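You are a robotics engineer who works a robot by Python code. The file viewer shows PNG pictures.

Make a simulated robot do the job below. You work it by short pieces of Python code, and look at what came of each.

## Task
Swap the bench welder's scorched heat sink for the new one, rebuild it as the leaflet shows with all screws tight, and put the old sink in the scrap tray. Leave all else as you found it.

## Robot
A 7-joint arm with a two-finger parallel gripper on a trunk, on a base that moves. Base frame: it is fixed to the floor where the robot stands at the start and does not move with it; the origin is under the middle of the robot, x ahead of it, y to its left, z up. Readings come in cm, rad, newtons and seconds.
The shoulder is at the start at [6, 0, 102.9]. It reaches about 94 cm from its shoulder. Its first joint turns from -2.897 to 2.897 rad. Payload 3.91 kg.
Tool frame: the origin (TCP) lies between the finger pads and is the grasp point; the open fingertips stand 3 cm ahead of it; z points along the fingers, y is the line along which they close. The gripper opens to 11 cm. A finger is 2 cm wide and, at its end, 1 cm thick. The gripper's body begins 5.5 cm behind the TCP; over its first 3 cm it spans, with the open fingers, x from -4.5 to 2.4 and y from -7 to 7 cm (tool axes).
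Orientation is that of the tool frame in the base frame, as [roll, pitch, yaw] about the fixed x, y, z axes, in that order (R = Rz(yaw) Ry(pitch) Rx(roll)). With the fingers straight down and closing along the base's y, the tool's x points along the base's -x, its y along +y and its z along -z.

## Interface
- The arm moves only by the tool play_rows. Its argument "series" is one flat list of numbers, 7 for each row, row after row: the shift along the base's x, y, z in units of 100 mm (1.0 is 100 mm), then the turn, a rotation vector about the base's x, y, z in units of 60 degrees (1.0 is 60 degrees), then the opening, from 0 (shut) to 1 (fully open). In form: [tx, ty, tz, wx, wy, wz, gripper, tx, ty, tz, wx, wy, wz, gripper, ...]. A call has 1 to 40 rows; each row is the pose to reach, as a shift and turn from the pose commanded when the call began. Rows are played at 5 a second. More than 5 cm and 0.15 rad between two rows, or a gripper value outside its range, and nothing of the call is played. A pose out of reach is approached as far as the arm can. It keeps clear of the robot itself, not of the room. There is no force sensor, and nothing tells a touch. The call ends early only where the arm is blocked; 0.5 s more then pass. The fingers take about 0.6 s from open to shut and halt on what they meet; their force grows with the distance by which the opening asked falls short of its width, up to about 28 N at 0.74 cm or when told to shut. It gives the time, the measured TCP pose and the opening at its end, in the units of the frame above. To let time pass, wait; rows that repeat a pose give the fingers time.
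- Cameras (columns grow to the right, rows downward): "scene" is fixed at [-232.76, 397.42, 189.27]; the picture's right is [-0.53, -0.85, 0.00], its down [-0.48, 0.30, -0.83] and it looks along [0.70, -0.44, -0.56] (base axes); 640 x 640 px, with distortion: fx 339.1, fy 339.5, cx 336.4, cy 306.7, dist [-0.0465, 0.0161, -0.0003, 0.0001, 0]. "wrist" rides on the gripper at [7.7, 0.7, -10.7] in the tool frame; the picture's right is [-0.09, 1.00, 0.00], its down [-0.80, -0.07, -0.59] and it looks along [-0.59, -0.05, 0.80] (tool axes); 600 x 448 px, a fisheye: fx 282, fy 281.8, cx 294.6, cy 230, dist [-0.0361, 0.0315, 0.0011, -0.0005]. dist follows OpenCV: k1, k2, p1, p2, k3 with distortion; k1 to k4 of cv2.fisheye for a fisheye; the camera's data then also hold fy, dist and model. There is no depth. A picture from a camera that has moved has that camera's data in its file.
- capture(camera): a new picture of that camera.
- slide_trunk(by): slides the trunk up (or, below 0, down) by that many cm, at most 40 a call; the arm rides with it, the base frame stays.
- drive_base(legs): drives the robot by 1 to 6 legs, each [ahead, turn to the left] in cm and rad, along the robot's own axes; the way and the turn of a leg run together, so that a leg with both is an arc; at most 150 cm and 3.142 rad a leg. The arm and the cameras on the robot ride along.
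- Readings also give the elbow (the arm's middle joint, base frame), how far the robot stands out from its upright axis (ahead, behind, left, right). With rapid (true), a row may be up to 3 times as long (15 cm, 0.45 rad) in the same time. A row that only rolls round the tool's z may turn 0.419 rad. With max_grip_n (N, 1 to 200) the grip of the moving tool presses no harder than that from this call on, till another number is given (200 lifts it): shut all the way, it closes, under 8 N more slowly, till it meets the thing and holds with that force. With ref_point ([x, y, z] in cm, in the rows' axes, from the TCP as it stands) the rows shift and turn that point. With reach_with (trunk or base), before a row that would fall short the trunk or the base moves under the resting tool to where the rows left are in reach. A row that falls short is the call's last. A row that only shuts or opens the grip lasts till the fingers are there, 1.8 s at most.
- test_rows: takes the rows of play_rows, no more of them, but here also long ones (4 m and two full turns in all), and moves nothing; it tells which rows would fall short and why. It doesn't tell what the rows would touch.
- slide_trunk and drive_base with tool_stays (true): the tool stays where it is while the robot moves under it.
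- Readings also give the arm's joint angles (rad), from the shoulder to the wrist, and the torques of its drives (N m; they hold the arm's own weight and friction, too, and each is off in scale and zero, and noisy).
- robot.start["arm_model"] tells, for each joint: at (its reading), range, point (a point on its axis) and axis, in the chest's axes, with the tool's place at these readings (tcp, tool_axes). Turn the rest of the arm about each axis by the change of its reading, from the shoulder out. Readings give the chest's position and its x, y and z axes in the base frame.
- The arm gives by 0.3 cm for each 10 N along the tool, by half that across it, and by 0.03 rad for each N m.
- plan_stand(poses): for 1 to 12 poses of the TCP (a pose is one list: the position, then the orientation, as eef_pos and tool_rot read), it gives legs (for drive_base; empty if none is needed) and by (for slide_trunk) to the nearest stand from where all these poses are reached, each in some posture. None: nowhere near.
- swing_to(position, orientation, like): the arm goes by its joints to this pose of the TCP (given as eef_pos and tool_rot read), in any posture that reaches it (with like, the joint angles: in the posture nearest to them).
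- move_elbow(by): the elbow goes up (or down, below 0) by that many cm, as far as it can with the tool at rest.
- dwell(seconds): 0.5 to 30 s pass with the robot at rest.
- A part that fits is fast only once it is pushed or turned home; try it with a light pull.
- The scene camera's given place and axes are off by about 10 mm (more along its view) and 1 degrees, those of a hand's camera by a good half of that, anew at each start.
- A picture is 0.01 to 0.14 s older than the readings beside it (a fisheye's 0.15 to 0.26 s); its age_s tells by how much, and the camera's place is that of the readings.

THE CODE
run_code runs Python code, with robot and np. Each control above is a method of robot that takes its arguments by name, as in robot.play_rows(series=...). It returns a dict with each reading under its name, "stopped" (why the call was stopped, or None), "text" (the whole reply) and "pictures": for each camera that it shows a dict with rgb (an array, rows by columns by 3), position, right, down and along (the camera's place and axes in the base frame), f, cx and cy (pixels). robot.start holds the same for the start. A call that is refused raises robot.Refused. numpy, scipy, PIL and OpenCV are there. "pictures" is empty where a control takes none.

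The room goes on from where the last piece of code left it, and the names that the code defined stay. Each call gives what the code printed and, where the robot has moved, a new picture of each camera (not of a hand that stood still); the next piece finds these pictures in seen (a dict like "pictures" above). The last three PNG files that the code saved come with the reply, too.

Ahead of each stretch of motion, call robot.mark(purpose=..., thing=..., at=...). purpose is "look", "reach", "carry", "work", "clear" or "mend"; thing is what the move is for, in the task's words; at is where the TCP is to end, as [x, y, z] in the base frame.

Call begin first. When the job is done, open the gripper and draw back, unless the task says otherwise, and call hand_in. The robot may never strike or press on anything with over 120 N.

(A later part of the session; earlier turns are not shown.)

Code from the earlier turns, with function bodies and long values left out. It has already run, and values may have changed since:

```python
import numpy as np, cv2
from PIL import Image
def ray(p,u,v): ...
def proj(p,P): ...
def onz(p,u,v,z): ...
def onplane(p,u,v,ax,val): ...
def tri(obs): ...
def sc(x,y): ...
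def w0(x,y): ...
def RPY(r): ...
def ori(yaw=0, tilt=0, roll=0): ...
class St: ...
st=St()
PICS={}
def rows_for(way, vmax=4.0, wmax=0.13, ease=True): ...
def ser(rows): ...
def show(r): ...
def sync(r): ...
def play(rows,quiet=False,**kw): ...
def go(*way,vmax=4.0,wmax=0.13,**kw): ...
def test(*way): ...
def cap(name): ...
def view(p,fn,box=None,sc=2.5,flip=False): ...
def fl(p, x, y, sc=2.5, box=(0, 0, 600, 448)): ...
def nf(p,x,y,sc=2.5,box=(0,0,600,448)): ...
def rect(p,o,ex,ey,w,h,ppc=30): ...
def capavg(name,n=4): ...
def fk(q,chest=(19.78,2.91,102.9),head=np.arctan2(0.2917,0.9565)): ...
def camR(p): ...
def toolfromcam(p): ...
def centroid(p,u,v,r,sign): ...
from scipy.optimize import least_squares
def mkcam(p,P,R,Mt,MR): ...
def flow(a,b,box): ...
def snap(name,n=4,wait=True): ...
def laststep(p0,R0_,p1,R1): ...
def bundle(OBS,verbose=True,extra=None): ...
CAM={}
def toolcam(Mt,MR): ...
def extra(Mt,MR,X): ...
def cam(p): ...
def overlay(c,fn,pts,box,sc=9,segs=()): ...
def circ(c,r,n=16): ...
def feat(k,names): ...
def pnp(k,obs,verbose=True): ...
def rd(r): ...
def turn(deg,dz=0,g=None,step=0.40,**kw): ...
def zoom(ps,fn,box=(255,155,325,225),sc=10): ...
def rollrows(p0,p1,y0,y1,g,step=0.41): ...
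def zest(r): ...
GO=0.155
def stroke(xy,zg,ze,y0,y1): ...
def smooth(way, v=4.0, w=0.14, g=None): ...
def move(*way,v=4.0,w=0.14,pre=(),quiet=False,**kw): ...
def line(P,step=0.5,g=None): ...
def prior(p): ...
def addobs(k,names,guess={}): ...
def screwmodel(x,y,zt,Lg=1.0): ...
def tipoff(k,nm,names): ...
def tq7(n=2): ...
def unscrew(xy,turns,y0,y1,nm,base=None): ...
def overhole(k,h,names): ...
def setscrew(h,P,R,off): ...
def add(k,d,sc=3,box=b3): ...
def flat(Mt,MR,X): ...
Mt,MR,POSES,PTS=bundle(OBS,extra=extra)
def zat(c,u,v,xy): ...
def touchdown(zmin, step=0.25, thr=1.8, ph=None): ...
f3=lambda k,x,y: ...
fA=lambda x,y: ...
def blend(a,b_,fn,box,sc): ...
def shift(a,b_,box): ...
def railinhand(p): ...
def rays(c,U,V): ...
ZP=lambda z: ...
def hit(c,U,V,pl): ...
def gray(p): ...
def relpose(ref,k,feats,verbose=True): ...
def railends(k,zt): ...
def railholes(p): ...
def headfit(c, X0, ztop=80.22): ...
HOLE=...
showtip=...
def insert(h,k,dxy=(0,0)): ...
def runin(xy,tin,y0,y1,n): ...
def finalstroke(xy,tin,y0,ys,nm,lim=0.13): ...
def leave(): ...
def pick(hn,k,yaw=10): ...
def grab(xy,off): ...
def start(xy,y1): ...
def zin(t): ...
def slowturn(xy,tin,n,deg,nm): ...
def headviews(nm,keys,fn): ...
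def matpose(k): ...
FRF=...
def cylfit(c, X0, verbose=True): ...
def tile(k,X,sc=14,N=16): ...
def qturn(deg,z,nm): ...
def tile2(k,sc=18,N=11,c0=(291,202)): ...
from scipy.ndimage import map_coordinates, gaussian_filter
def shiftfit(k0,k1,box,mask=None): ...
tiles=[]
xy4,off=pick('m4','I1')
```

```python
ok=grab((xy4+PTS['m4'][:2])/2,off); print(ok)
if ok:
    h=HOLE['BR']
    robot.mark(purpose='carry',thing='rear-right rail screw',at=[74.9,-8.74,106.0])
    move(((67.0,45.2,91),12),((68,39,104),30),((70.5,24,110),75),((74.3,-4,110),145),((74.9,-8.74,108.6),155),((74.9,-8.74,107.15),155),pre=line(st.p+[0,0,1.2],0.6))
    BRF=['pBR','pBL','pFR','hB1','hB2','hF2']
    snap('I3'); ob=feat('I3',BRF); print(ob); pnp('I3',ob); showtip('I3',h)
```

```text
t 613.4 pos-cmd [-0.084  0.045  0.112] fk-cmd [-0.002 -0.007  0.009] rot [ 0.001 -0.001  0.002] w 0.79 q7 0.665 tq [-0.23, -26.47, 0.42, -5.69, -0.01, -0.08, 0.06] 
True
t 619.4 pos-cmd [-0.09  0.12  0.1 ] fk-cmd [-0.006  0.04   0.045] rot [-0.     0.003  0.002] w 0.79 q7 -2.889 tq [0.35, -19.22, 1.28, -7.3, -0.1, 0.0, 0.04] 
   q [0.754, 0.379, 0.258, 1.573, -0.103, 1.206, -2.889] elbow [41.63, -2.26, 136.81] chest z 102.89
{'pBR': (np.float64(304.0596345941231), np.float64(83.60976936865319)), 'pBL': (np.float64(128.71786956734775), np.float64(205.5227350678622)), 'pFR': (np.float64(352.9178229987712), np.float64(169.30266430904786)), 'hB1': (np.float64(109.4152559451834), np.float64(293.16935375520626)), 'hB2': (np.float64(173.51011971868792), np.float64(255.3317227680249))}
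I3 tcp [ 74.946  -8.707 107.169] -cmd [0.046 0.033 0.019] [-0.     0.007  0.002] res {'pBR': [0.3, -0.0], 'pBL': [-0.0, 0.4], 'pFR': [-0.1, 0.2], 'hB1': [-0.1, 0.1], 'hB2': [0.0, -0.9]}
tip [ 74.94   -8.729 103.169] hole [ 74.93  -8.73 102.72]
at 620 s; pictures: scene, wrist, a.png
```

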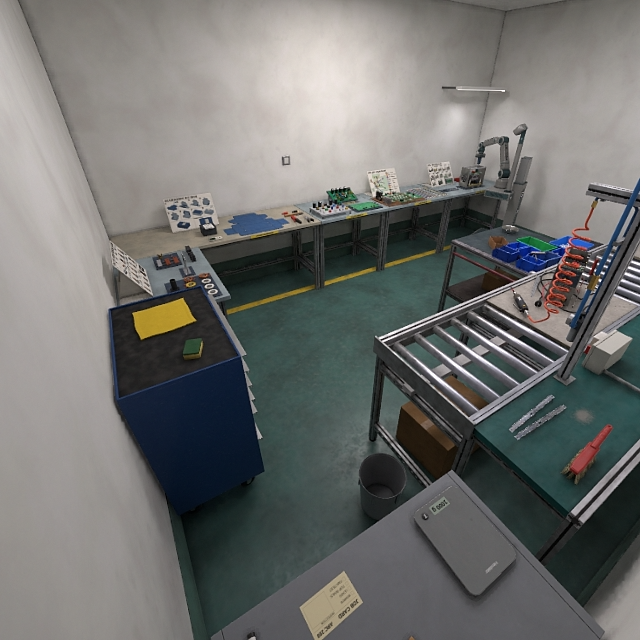

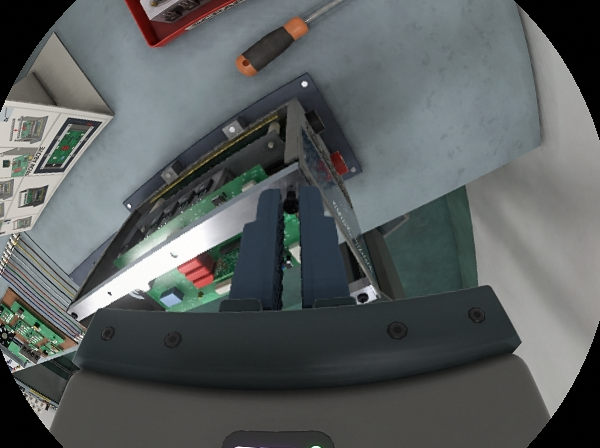

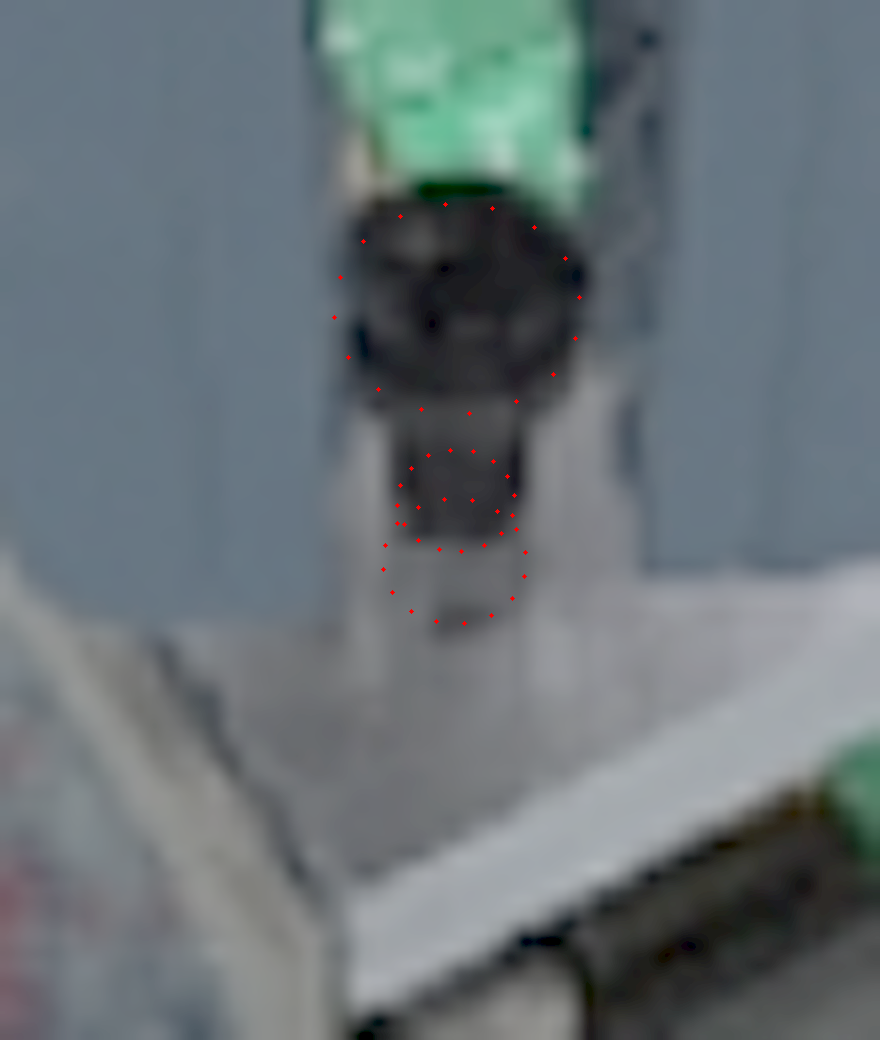

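```python
BRF=['pBR','pBL','pFR','hB1']
ok,z0=insert(h,'I3',(0.02,-0.01)); print(ok,z0)
snap('I4'); pnp('I4',feat('I4',BRF)); showtip('I4',h)
```

```text
t 621.0 pos-cmd [0.01  0.041 0.039] fk-cmd [-0.032  0.021  0.119] rot [ 0.    -0.001  0.003] w 0.79 q7 -2.889 tq [0.1, -20.03, 0.61, -5.73, -0.27, 0.52, 0.09] 
z0 106.70077443575111 dtq [ 0.31 -0.17 -0.45  1.59 -0.25  0.61  0.02]
t 621.7 pos-cmd [ 0.13  -0.019  0.229] fk-cmd [0.026 0.048 0.117] rot [-0.001 -0.003  0.003] w 0.79 q7 -2.889 tq [0.48, -17.92, 0.35, -5.43, -0.3, 0.81, 0.06] 
dtq [ 0.69  1.94 -0.71  1.89 -0.28  0.9  -0.01]
True 106.70077443575111
I4 tcp [ 74.931  -8.728 106.136] -cmd [0.021 0.023 0.155] [-0.    -0.001  0.003] res {'pBR': [0.1, 0.0], 'pBL': [0.1, 0.1], 'pFR': [-0.2, 0.0]}
tip [ 74.96   -8.751 102.136] hole [ 74.93  -8.73 102.72]
at 622 s; pictures: scene, wrist, a.png
```

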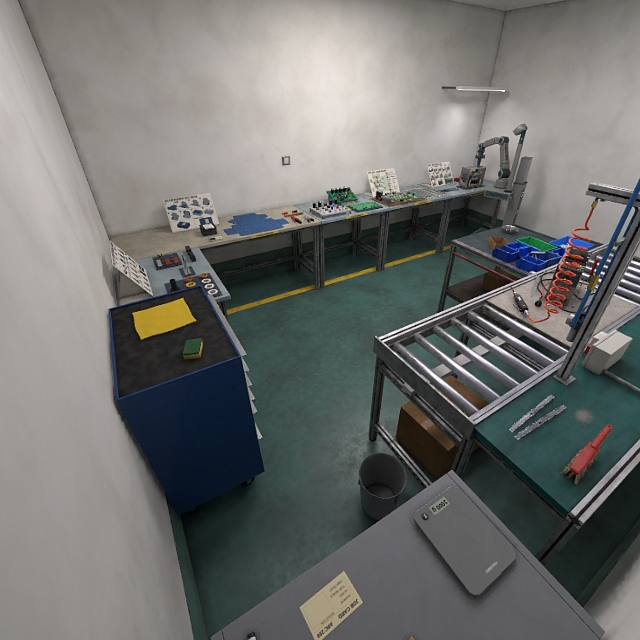

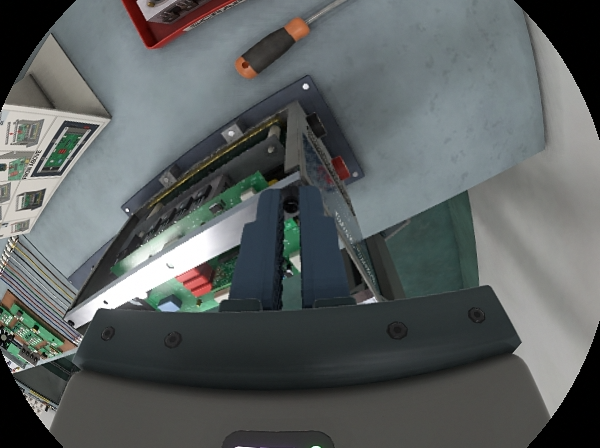

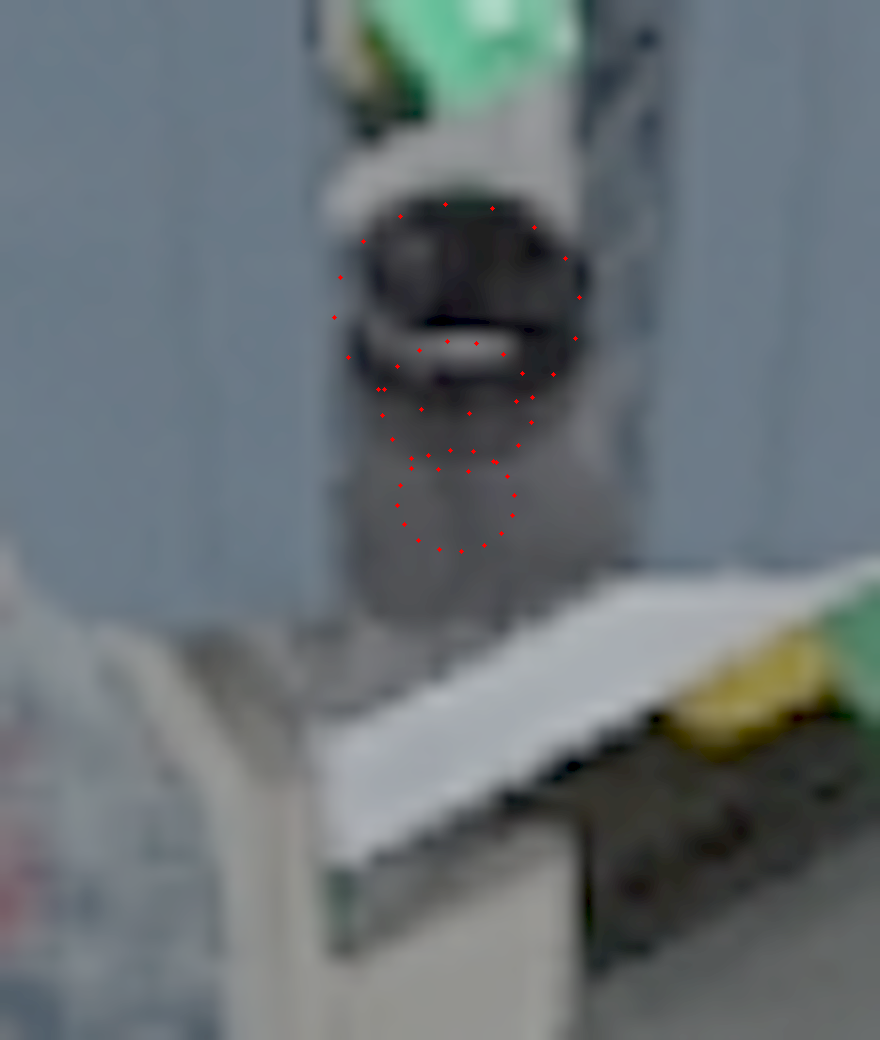

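```python
robot.mark(purpose='work',thing='rear-right rail screw',at=[74.92,-8.75,105.8])
xy=(74.915,-8.75)
tin,held=start(xy,-190); print(tin,held)
if held:
    for i in range(3):
        t1=tin+350/360
        r=stroke(xy,zin(tin)-0.04,zin(t1)-0.04,158,-192); tin=t1
        o=zest(r)-st.p
        if np.hypot(*o[:2])>0.22 or r['gripper_width']<0.72: print('odd',o); break
    print(tin)
    p=snap('I5'); pnp('I5',feat('I5',BRF)); view(p,'a.png',(255,160,330,235),12)
```

```text
t 625.7 pos-cmd [-0.065 -0.02   0.319] fk-cmd [0.037 0.038 0.187] rot [-0.003  0.     0.002] w 0.79 q7 2.723 tq [0.36, -16.08, -2.85, -3.95, -0.62, 0.42, 0.03] 
t 626.3 pos-cmd [-0.075 -0.02  -0.021] fk-cmd [-0.04   0.013 -0.182] rot [-0.003 -0.001  0.004] w 0.79 q7 2.721 tq [0.39, -20.79, -3.48, -7.05, -0.55, 0.62, 0.06] 
pull [ 0.03 -4.71 -0.63 -3.1   0.07  0.2   0.03]
0.9583333333333334 True
t 634.3 pos-cmd [0.065 0.08  0.124] fk-cmd [ 0.03   0.009 -0.011] rot [ 0.003  0.001 -0.004] w 0.79 q7 2.766 tq [-0.5, -19.99, -2.82, -6.55, -0.13, 0.46, 0.06] 
t 642.0 pos-cmd [-0.085  0.09   0.012] fk-cmd [-0.018  0.074  0.038] rot [ 0.002 -0.002  0.002] w 0.8 q7 2.752 tq [0.26, -18.21, -2.51, -7.26, -0.04, -0.02, 0.06] 
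t 649.9 pos-cmd [-0.135  0.02   0.15 ] fk-cmd [-0.011  0.051  0.034] rot [ 0.     0.003 -0.002] w 0.81 q7 2.766 tq [0.06, -18.75, -2.62, -6.48, -0.09, -0.09, 0.05] 
3.875
I5 tcp [ 74.915  -8.698 105.879] -cmd [-0.     0.052  0.049] [ 0.001  0.002 -0.   ] res {'pBR': [0.2, 0.2], 'pBL': [0.0, 0.1], 'pFR': [-0.2, -0.1], 'hB1': [-0.2, -0.1]}
at 650 s; pictures: scene, wrist, a.png
```

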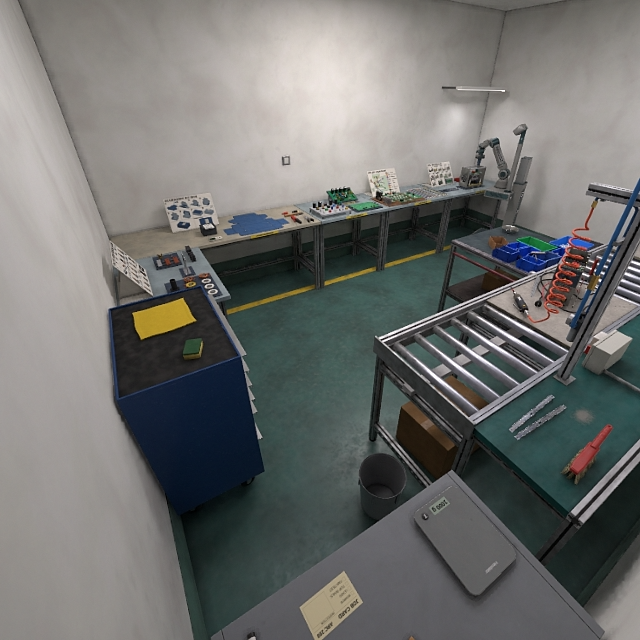

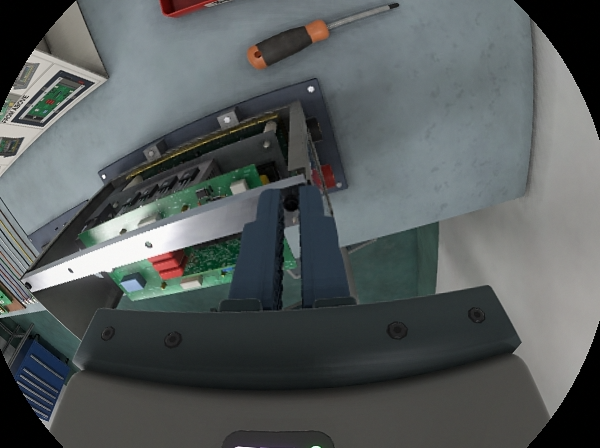

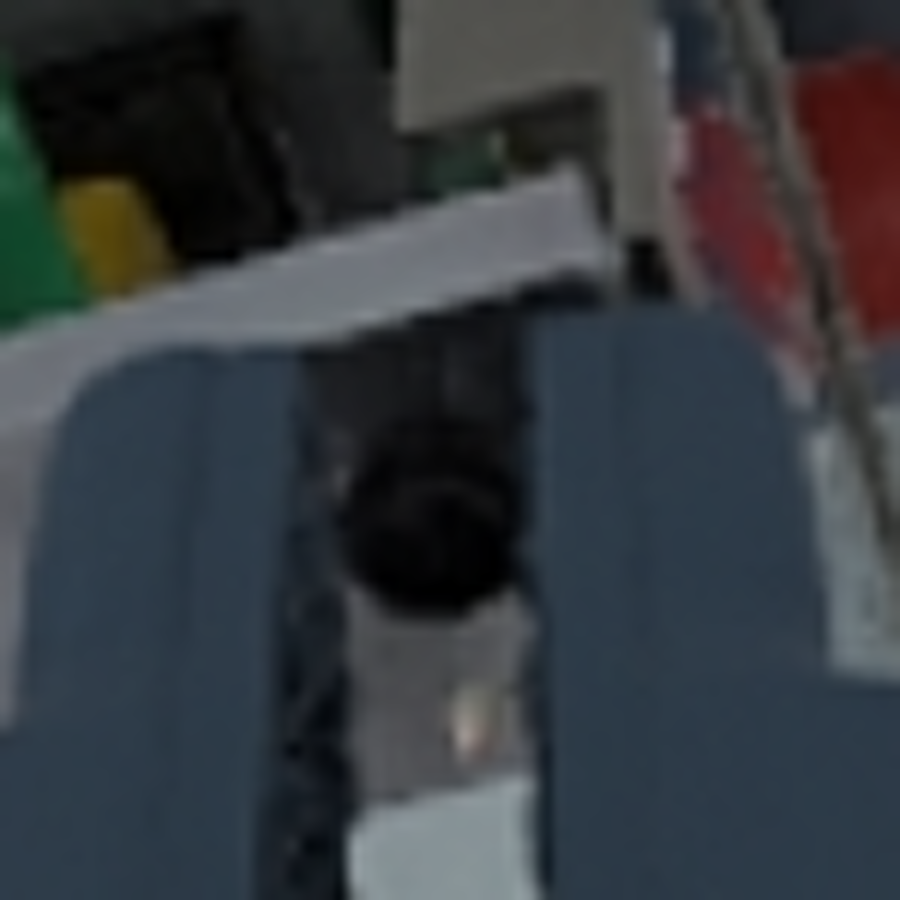

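```python
def back(z,y0,nm):
    pg=np.array([*xy,z]);r=play([(st.p.copy(),st.R,GO)]+rollrows(st.p,pg,st.yaw,y0,GO),quiet=True);st.yaw=y0
    p=snap(nm);rd(st.last);pnp(nm,feat(nm,BRF));return p
def part(deg,z,shut=False):
    y0=st.yaw
    r=play(([(st.p.copy(),st.R,0.)] if shut else [])+rollrows(st.p,[*xy,z],y0,y0-deg,0.0),quiet=True);st.yaw=y0-deg
    rd(r);off=zest(r)-st.p;print('   off',off);return np.hypot(*off[:2]),r['gripper_width']
back(zin(tin)-0.04,158,'I6')
for i in range(3):
    tin+=116/360
    o,w=part(116,zin(tin)-0.04,i==0); print('turns',tin)
    if o>0.2 or w<0.74: break
p=snap('I7'); zoom([PICS['I6'],p],'a.png',(265,170,320,240),14)
```

```text
t 654.8 pos-cmd [-0.145  0.02   0.15 ] fk-cmd [-0.031  0.076  0.073] rot [-0.005 -0.     0.003] w 1.68 q7 -2.916 tq [-0.36, -19.97, 1.19, -7.05, -0.02, -0.08, 0.07] 
I6 tcp [ 74.913  -8.715 105.888] -cmd [-0.002  0.035  0.058] [-0.006  0.003  0.003] res {'pBR': [0.2, 0.1], 'pBL': [0.2, 0.4], 'pFR': [-0.0, -0.2], 'hB1': [-0.2, -0.1]}
t 656.7 pos-cmd [0.065 0.06  0.143] fk-cmd [0.113 0.033 0.124] rot [ 0.004 -0.004 -0.001] w 0.8 q7 -1.018 tq [1.3, -19.35, -0.49, -6.06, -0.26, 0.6, 0.07] 
   off [0.101 0.04  0.129]
turns 4.197222222222222
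t 658.1 pos-cmd [ 0.055 -0.13   0.195] fk-cmd [0.06  0.021 0.139] rot [-0.002 -0.004 -0.007] w 0.77 q7 0.887 tq [-0.79, -19.16, -0.91, -5.73, 0.09, 0.8, 0.03] 
   off [ 0.059 -0.017  0.153]
turns 4.519444444444444
t 659.4 pos-cmd [-0.145  0.25   0.128] fk-cmd [-0.017 -0.024  0.081] rot [-0.001  0.001 -0.001] w 0.77 q7 2.726 tq [0.1, -18.72, -2.88, -6.83, -0.25, -0.19, 0.03] 
   off [-0.049  0.044  0.092]
turns 4.841666666666666
at 660 s; pictures: scene, wrist, a.png
```

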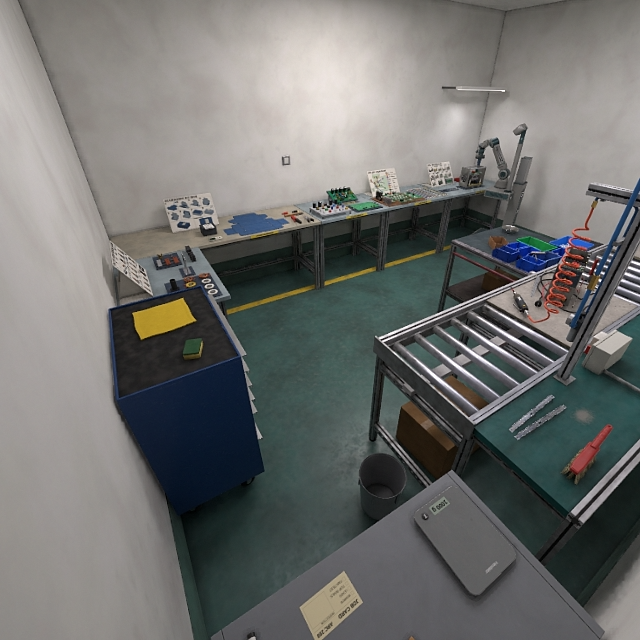

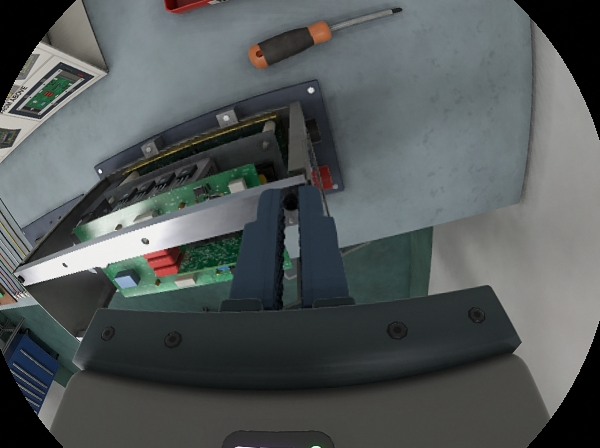

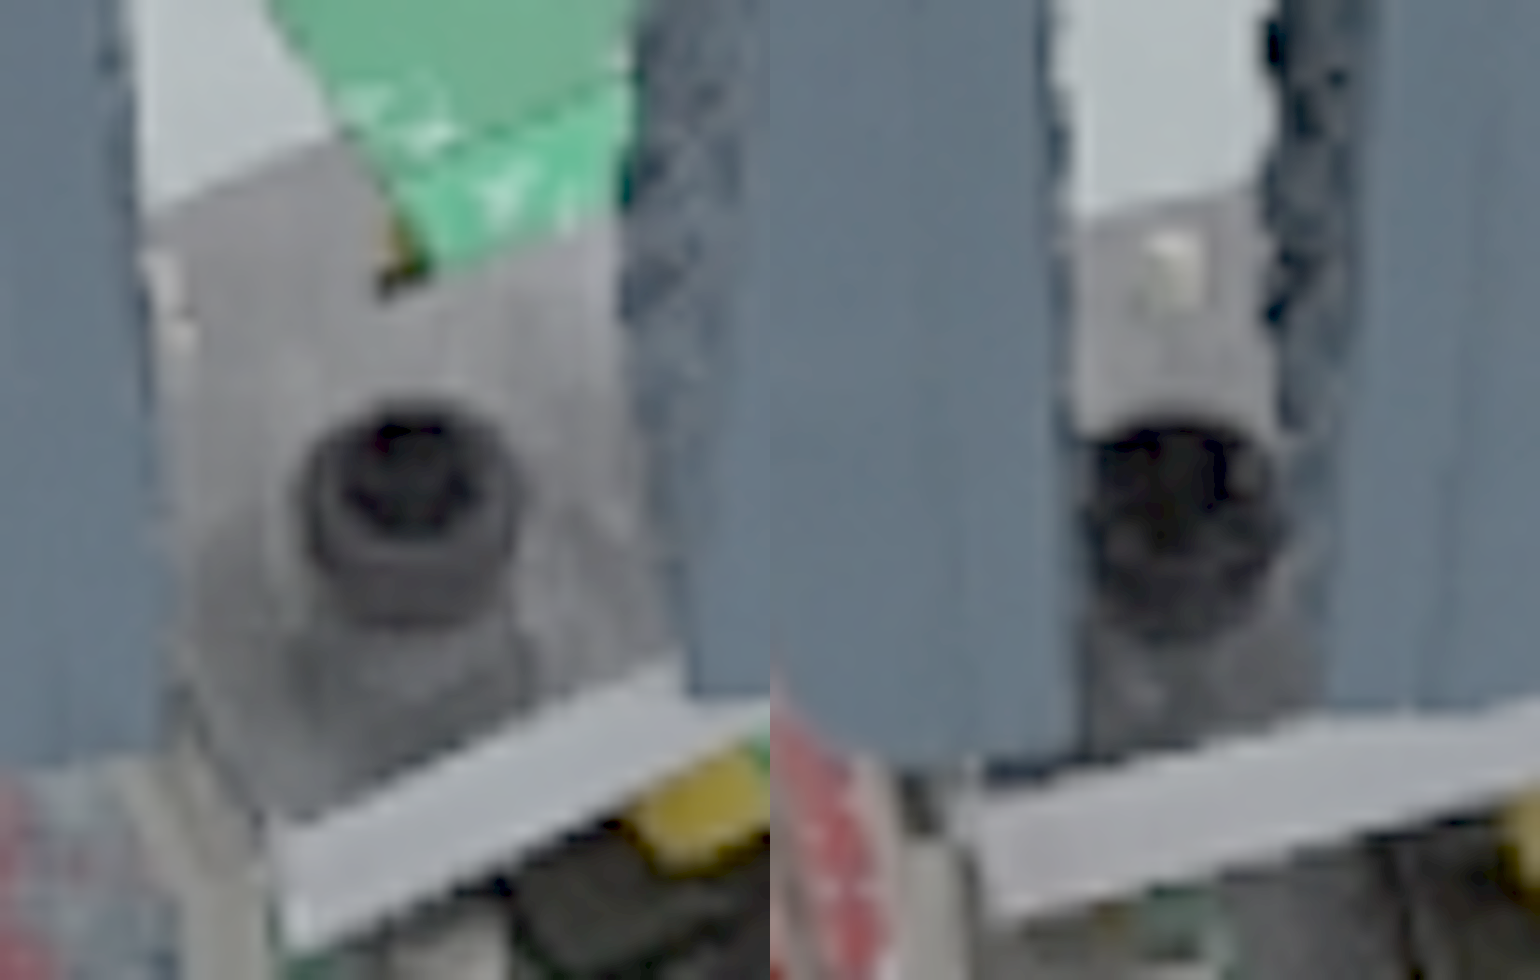

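```python
back(zin(tin)-0.04,158,'I8')
def cmp(k0,k1):
    for nm,b in [('head',(280,192,302,216)),('head far edge',(284,207,299,216)),('head near edge',(284,191,299,199)),('rail near edge',(272,165,312,186)),('rail far edge',(279,216,303,232)),('rail hole hB2',(150,245,180,270)),('rail edges left',(195,190,235,240)),('panel',(285,110,320,165))]:
        print(nm,shiftfit(k0,k1,b))
    zoom([PICS[k0],PICS[k1]],'a.png',(265,170,320,240),14)
cmp('I6','I8')
```

```text
t 664.5 pos-cmd [-0.175  0.21   0.128] fk-cmd [-0.053  0.025  0.092] rot [-0.004  0.003 -0.   ] w 1.76 q7 -2.92 tq [-0.38, -19.56, 1.13, -7.14, -0.01, -0.08, 0.08] 
I8 tcp [ 74.862  -8.734 105.865] -cmd [-0.053  0.016  0.103] [-0.006  0.004  0.002] res {'pBR': [0.2, -0.1], 'pBL': [0.1, 0.2], 'pFR': [0.0, 0.0], 'hB1': [-0.2, -0.1]}
head (array([-0.99, -0.66,  0.99]), np.float64(4.6))
head far edge (array([-0.69, -0.67,  0.99]), np.float64(4.9))
head near edge (array([-0.96, -0.8 ,  0.95]), np.float64(2.6))
rail near edge (array([-0.86, -0.02,  1.02]), np.float64(3.9))
rail far edge (array([-0.48, -0.11,  1.  ]), np.float64(2.5))
rail hole hB2 (array([-0.52,  0.19,  1.  ]), np.float64(4.6))
rail edges left (array([-0.62,  0.08,  1.  ]), np.float64(3.4))
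panel (array([-0.61, -0.39,  1.  ]), np.float64(4.0))
at 665 s; pictures: scene, wrist, a.png
```

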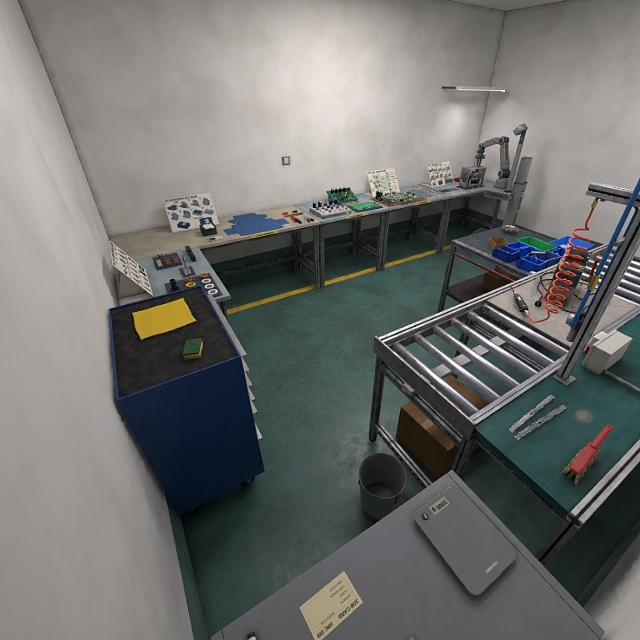

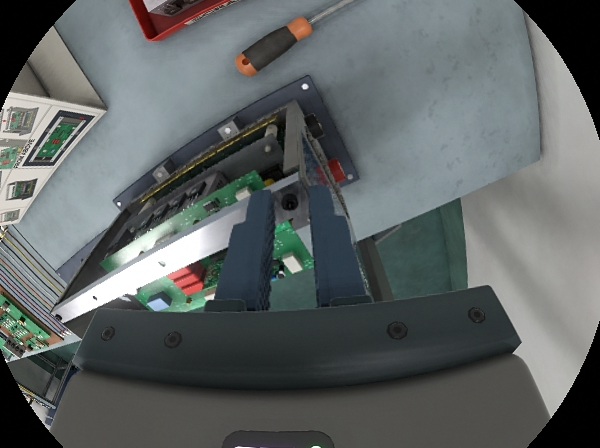

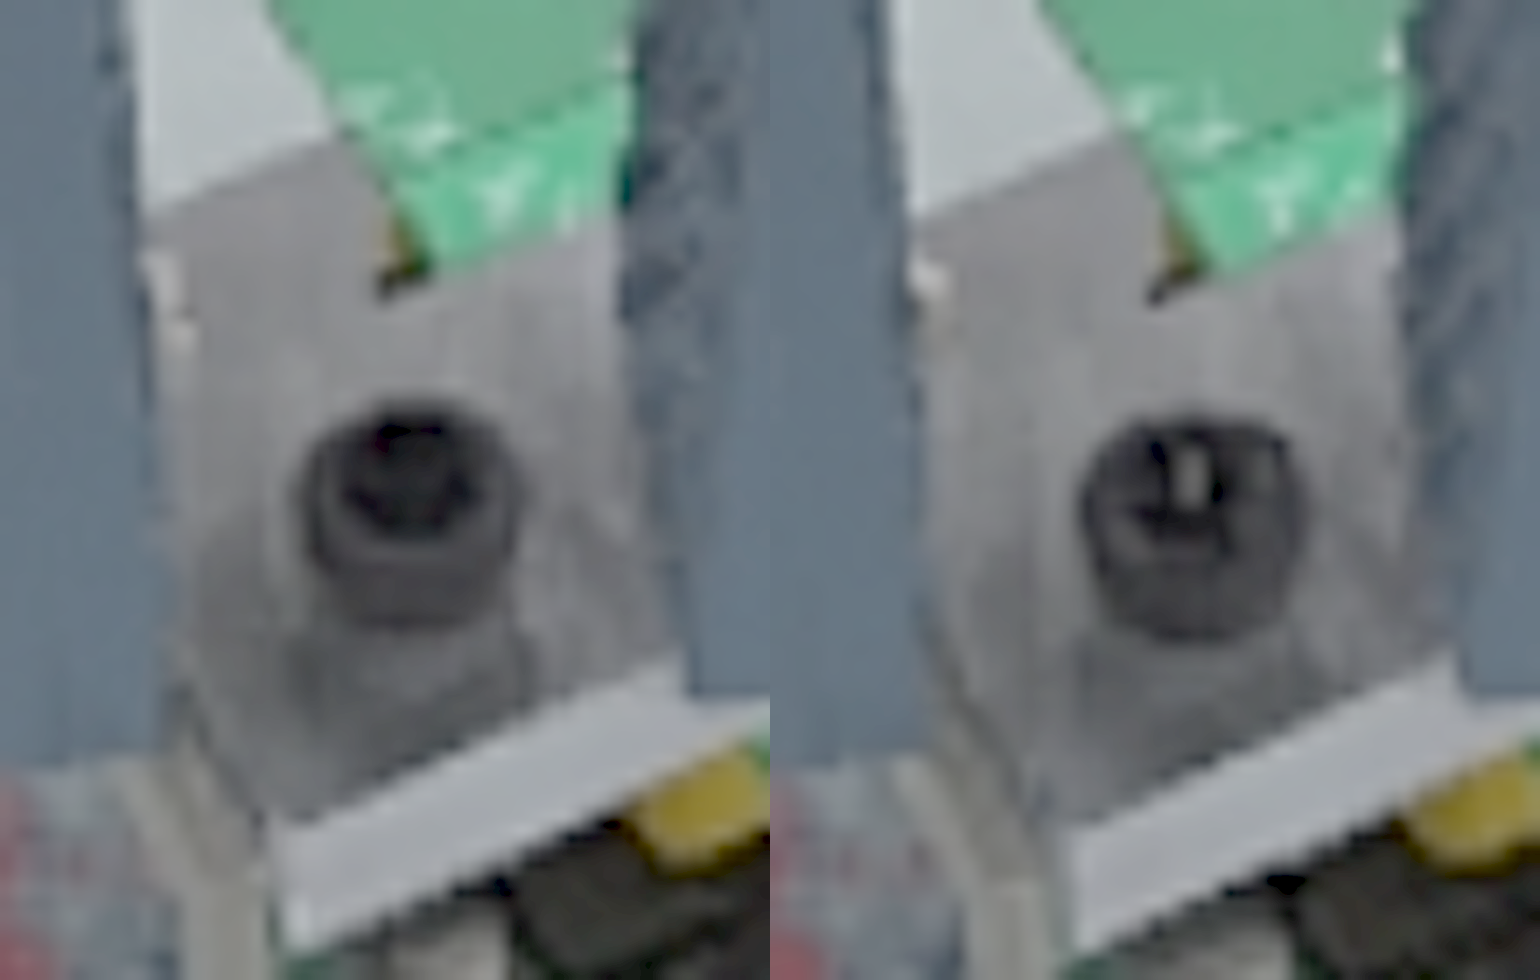

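```python
ps=[]
for i in range(3):
    tin+=90/360
    o,w=part(90,105.73,i==0); print('turns',tin)
    if o>0.2 or w<0.72: break
p=snap('I9'); rd(st.last); print(centroid(p,291,202,7,-1)); zoom([PICS['I7'],p],'a.png',(265,170,320,240),14)
```

```text
t 666.2 pos-cmd [0.045 0.08  0.22 ] fk-cmd [0.042 0.029 0.114] rot [ 0.003 -0.001 -0.003] w 0.75 q7 -1.443 tq [1.36, -18.63, -0.57, -5.1, -0.28, 0.46, 0.11] 
   off [0.043 0.042 0.141]
turns 5.091666666666666
t 667.5 pos-cmd [-0.205  0.06   0.18 ] fk-cmd [0.026 0.019 0.16 ] rot [-0.001 -0.004  0.001] w 0.74 q7 0.031 tq [-0.11, -17.82, -0.8, -6.27, 0.01, 0.09, 0.12] 
   off [-0.032  0.03   0.165]
turns 5.341666666666666
t 668.8 pos-cmd [-0.025  0.03   0.12 ] fk-cmd [ 0.009 -0.019  0.107] rot [-0.007 -0.007 -0.004] w 0.75 q7 1.497 tq [-0.27, -18.33, -1.6, -5.22, -0.09, 0.33, 0.11] 
   off [ 0.    -0.007  0.11 ]
turns 5.591666666666666
t 669.3 pos-cmd [-0.025  0.03   0.12 ] fk-cmd [ 0.027 -0.029  0.107] rot [-0.006 -0.007 -0.005] w 0.75 q7 1.499 tq [0.02, -18.14, -1.52, -5.5, -0.2, 0.33, 0.06] 
(np.float64(291.5363925471239), np.float64(203.39186666855684))
at 669 s; pictures: scene, wrist, a.png
```

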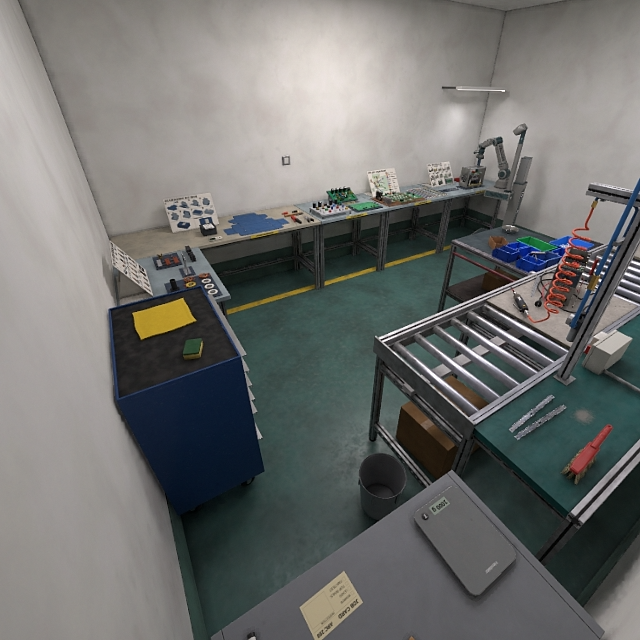

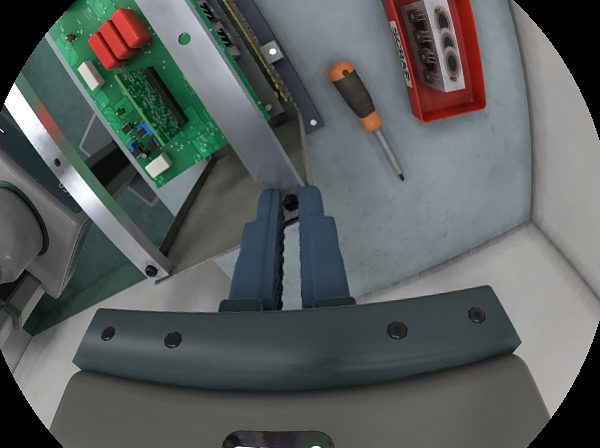

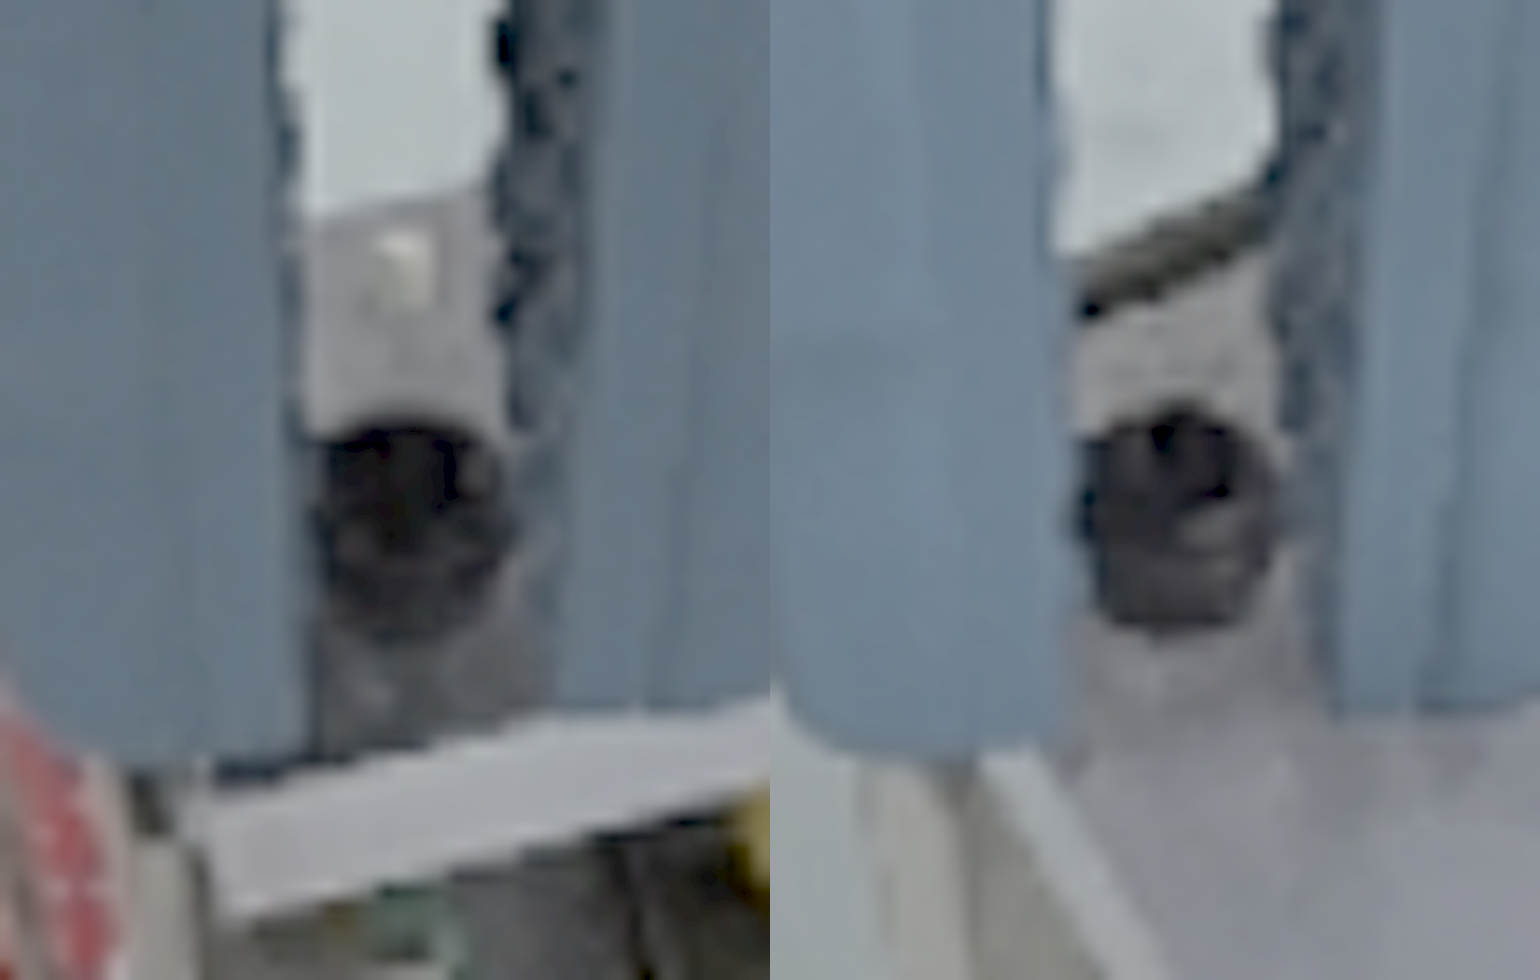

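```python
r=play([(st.p.copy(),st.R,GO)],quiet=True)
snap('J0'); y0=st.yaw
part(50,105.73,True)
r=play([(st.p.copy(),st.R,GO)]+rollrows(st.p,st.p,st.yaw,y0,GO,step=0.3),quiet=True); st.yaw=y0
snap('J1'); rd(st.last)
zoom([PICS['J0'],PICS['J1']],'a.png',(265,170,320,240),14)
Image.fromarray(np.concatenate([tile2('J0',30),tile2('J1',30)],1)).save('b.png')
print(shiftfit('J0','J1',(280,192,302,216)))
```

```text
t 671.9 pos-cmd [-0.125 -0.08   0.17 ] fk-cmd [-0.017 -0.029  0.138] rot [-0.002  0.    -0.004] w 0.74 q7 2.297 tq [0.09, -18.33, -1.97, -6.84, 0.08, 0.05, 0.0] 
   off [-0.044 -0.041  0.146]
t 673.9 pos-cmd [-0.155 -0.02   0.28 ] fk-cmd [-0.113  0.003  0.109] rot [-0.008 -0.003  0.001] w 1.75 q7 1.499 tq [-1.22, -17.5, -0.61, -6.69, 0.43, -0.13, 0.07] 
(array([ 0.31, -0.9 ,  1.02]), np.float64(4.6))
at 674 s; pictures: scene, wrist, a.png, b.png
```

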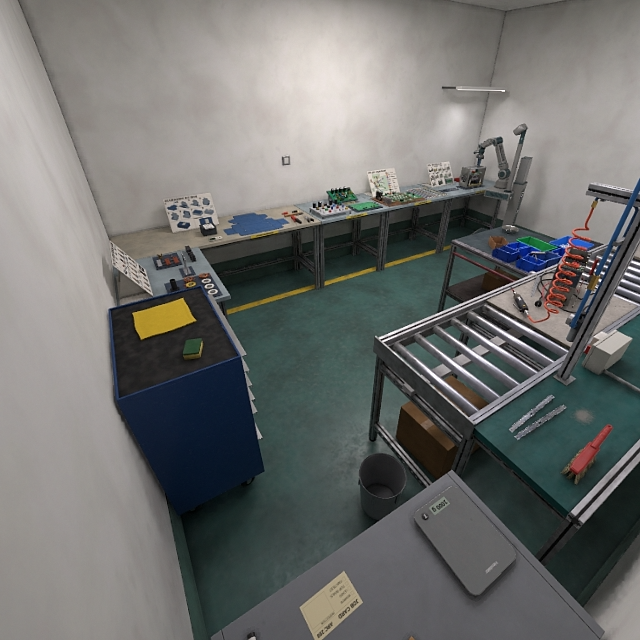

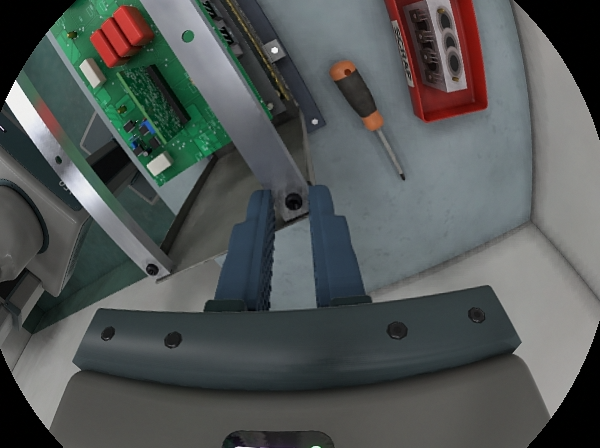

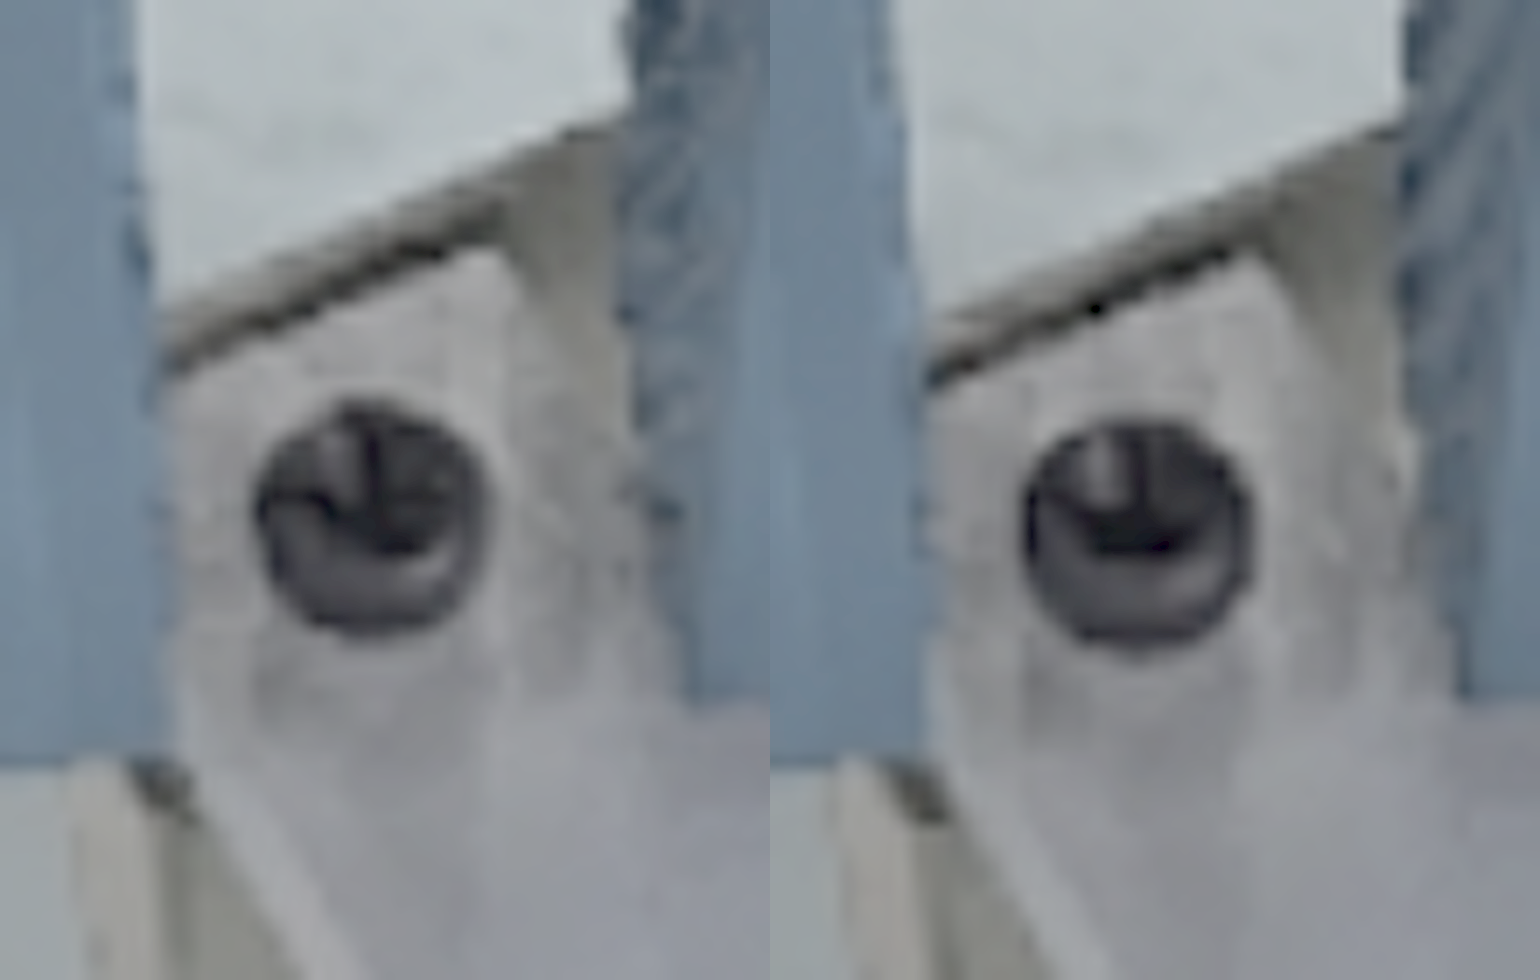

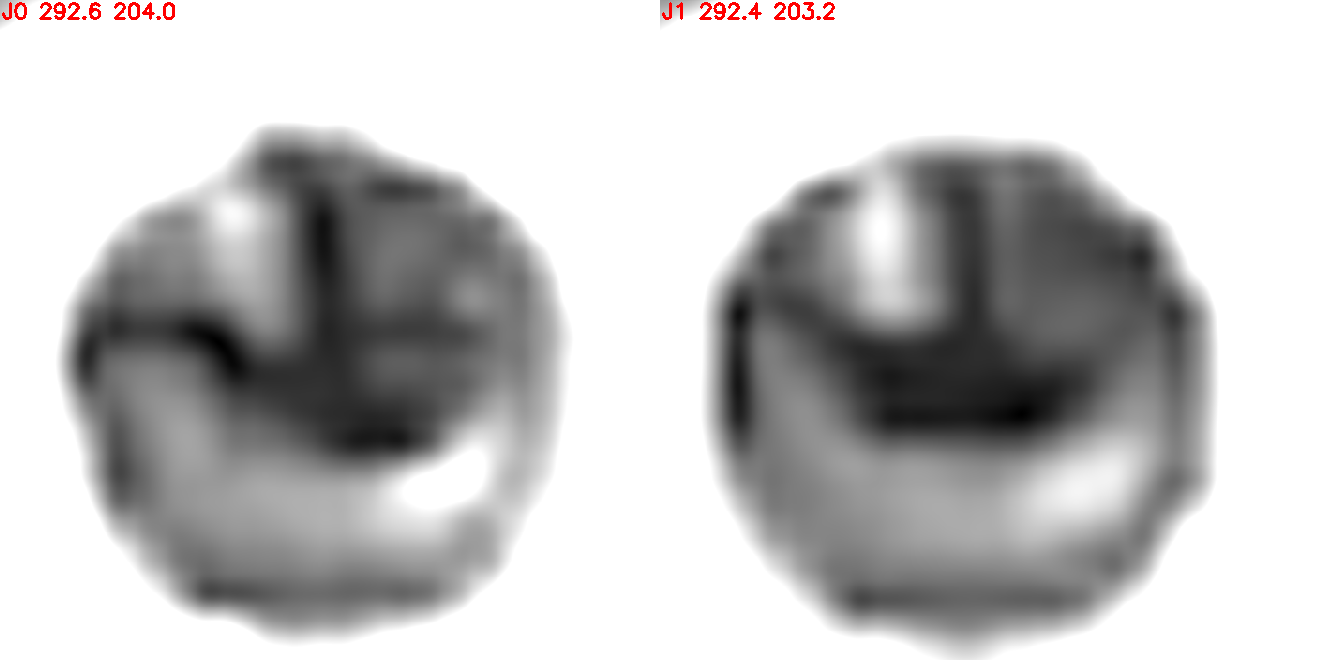

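```python
print(PICS['G53'].keys())
for k in ['F60','F61','F70','F71','F72','F73','F74','F75','G50','G51','G52','G53','G54','G55','G56','G6','H8','H90','H91','HA0','HA1','HA2','I5','I7','I9','J0','J1']:
    p=PICS[k]
    r=p.get('r',None)
    if r is not None: print(k,p['cp'][2].round(2),'z',zest(r)[2].round(2),'off',(zest(r)-p['cp']).round(2),'w',r['gripper_width'],'t7',r['joint torques'][6])
c=CAM['I7'] if 'I7' in CAM else cam(PICS['I7'])
view(PICS['I7'],'a.png',(360,0,420,35),20)
view(PICS['J1'],'b.png',(385,150,420,190),20)
```

```text
dict_keys(['position', 'right', 'down', 'along', 'f', 'cx', 'cy', 'fy', 'dist', 'model', 'age_s', 'rgb', 'tcp', 'rot', 'q', 'w', 'cp', 'cR', 'chest'])
at 674 s; pictures: a.png, b.png
```

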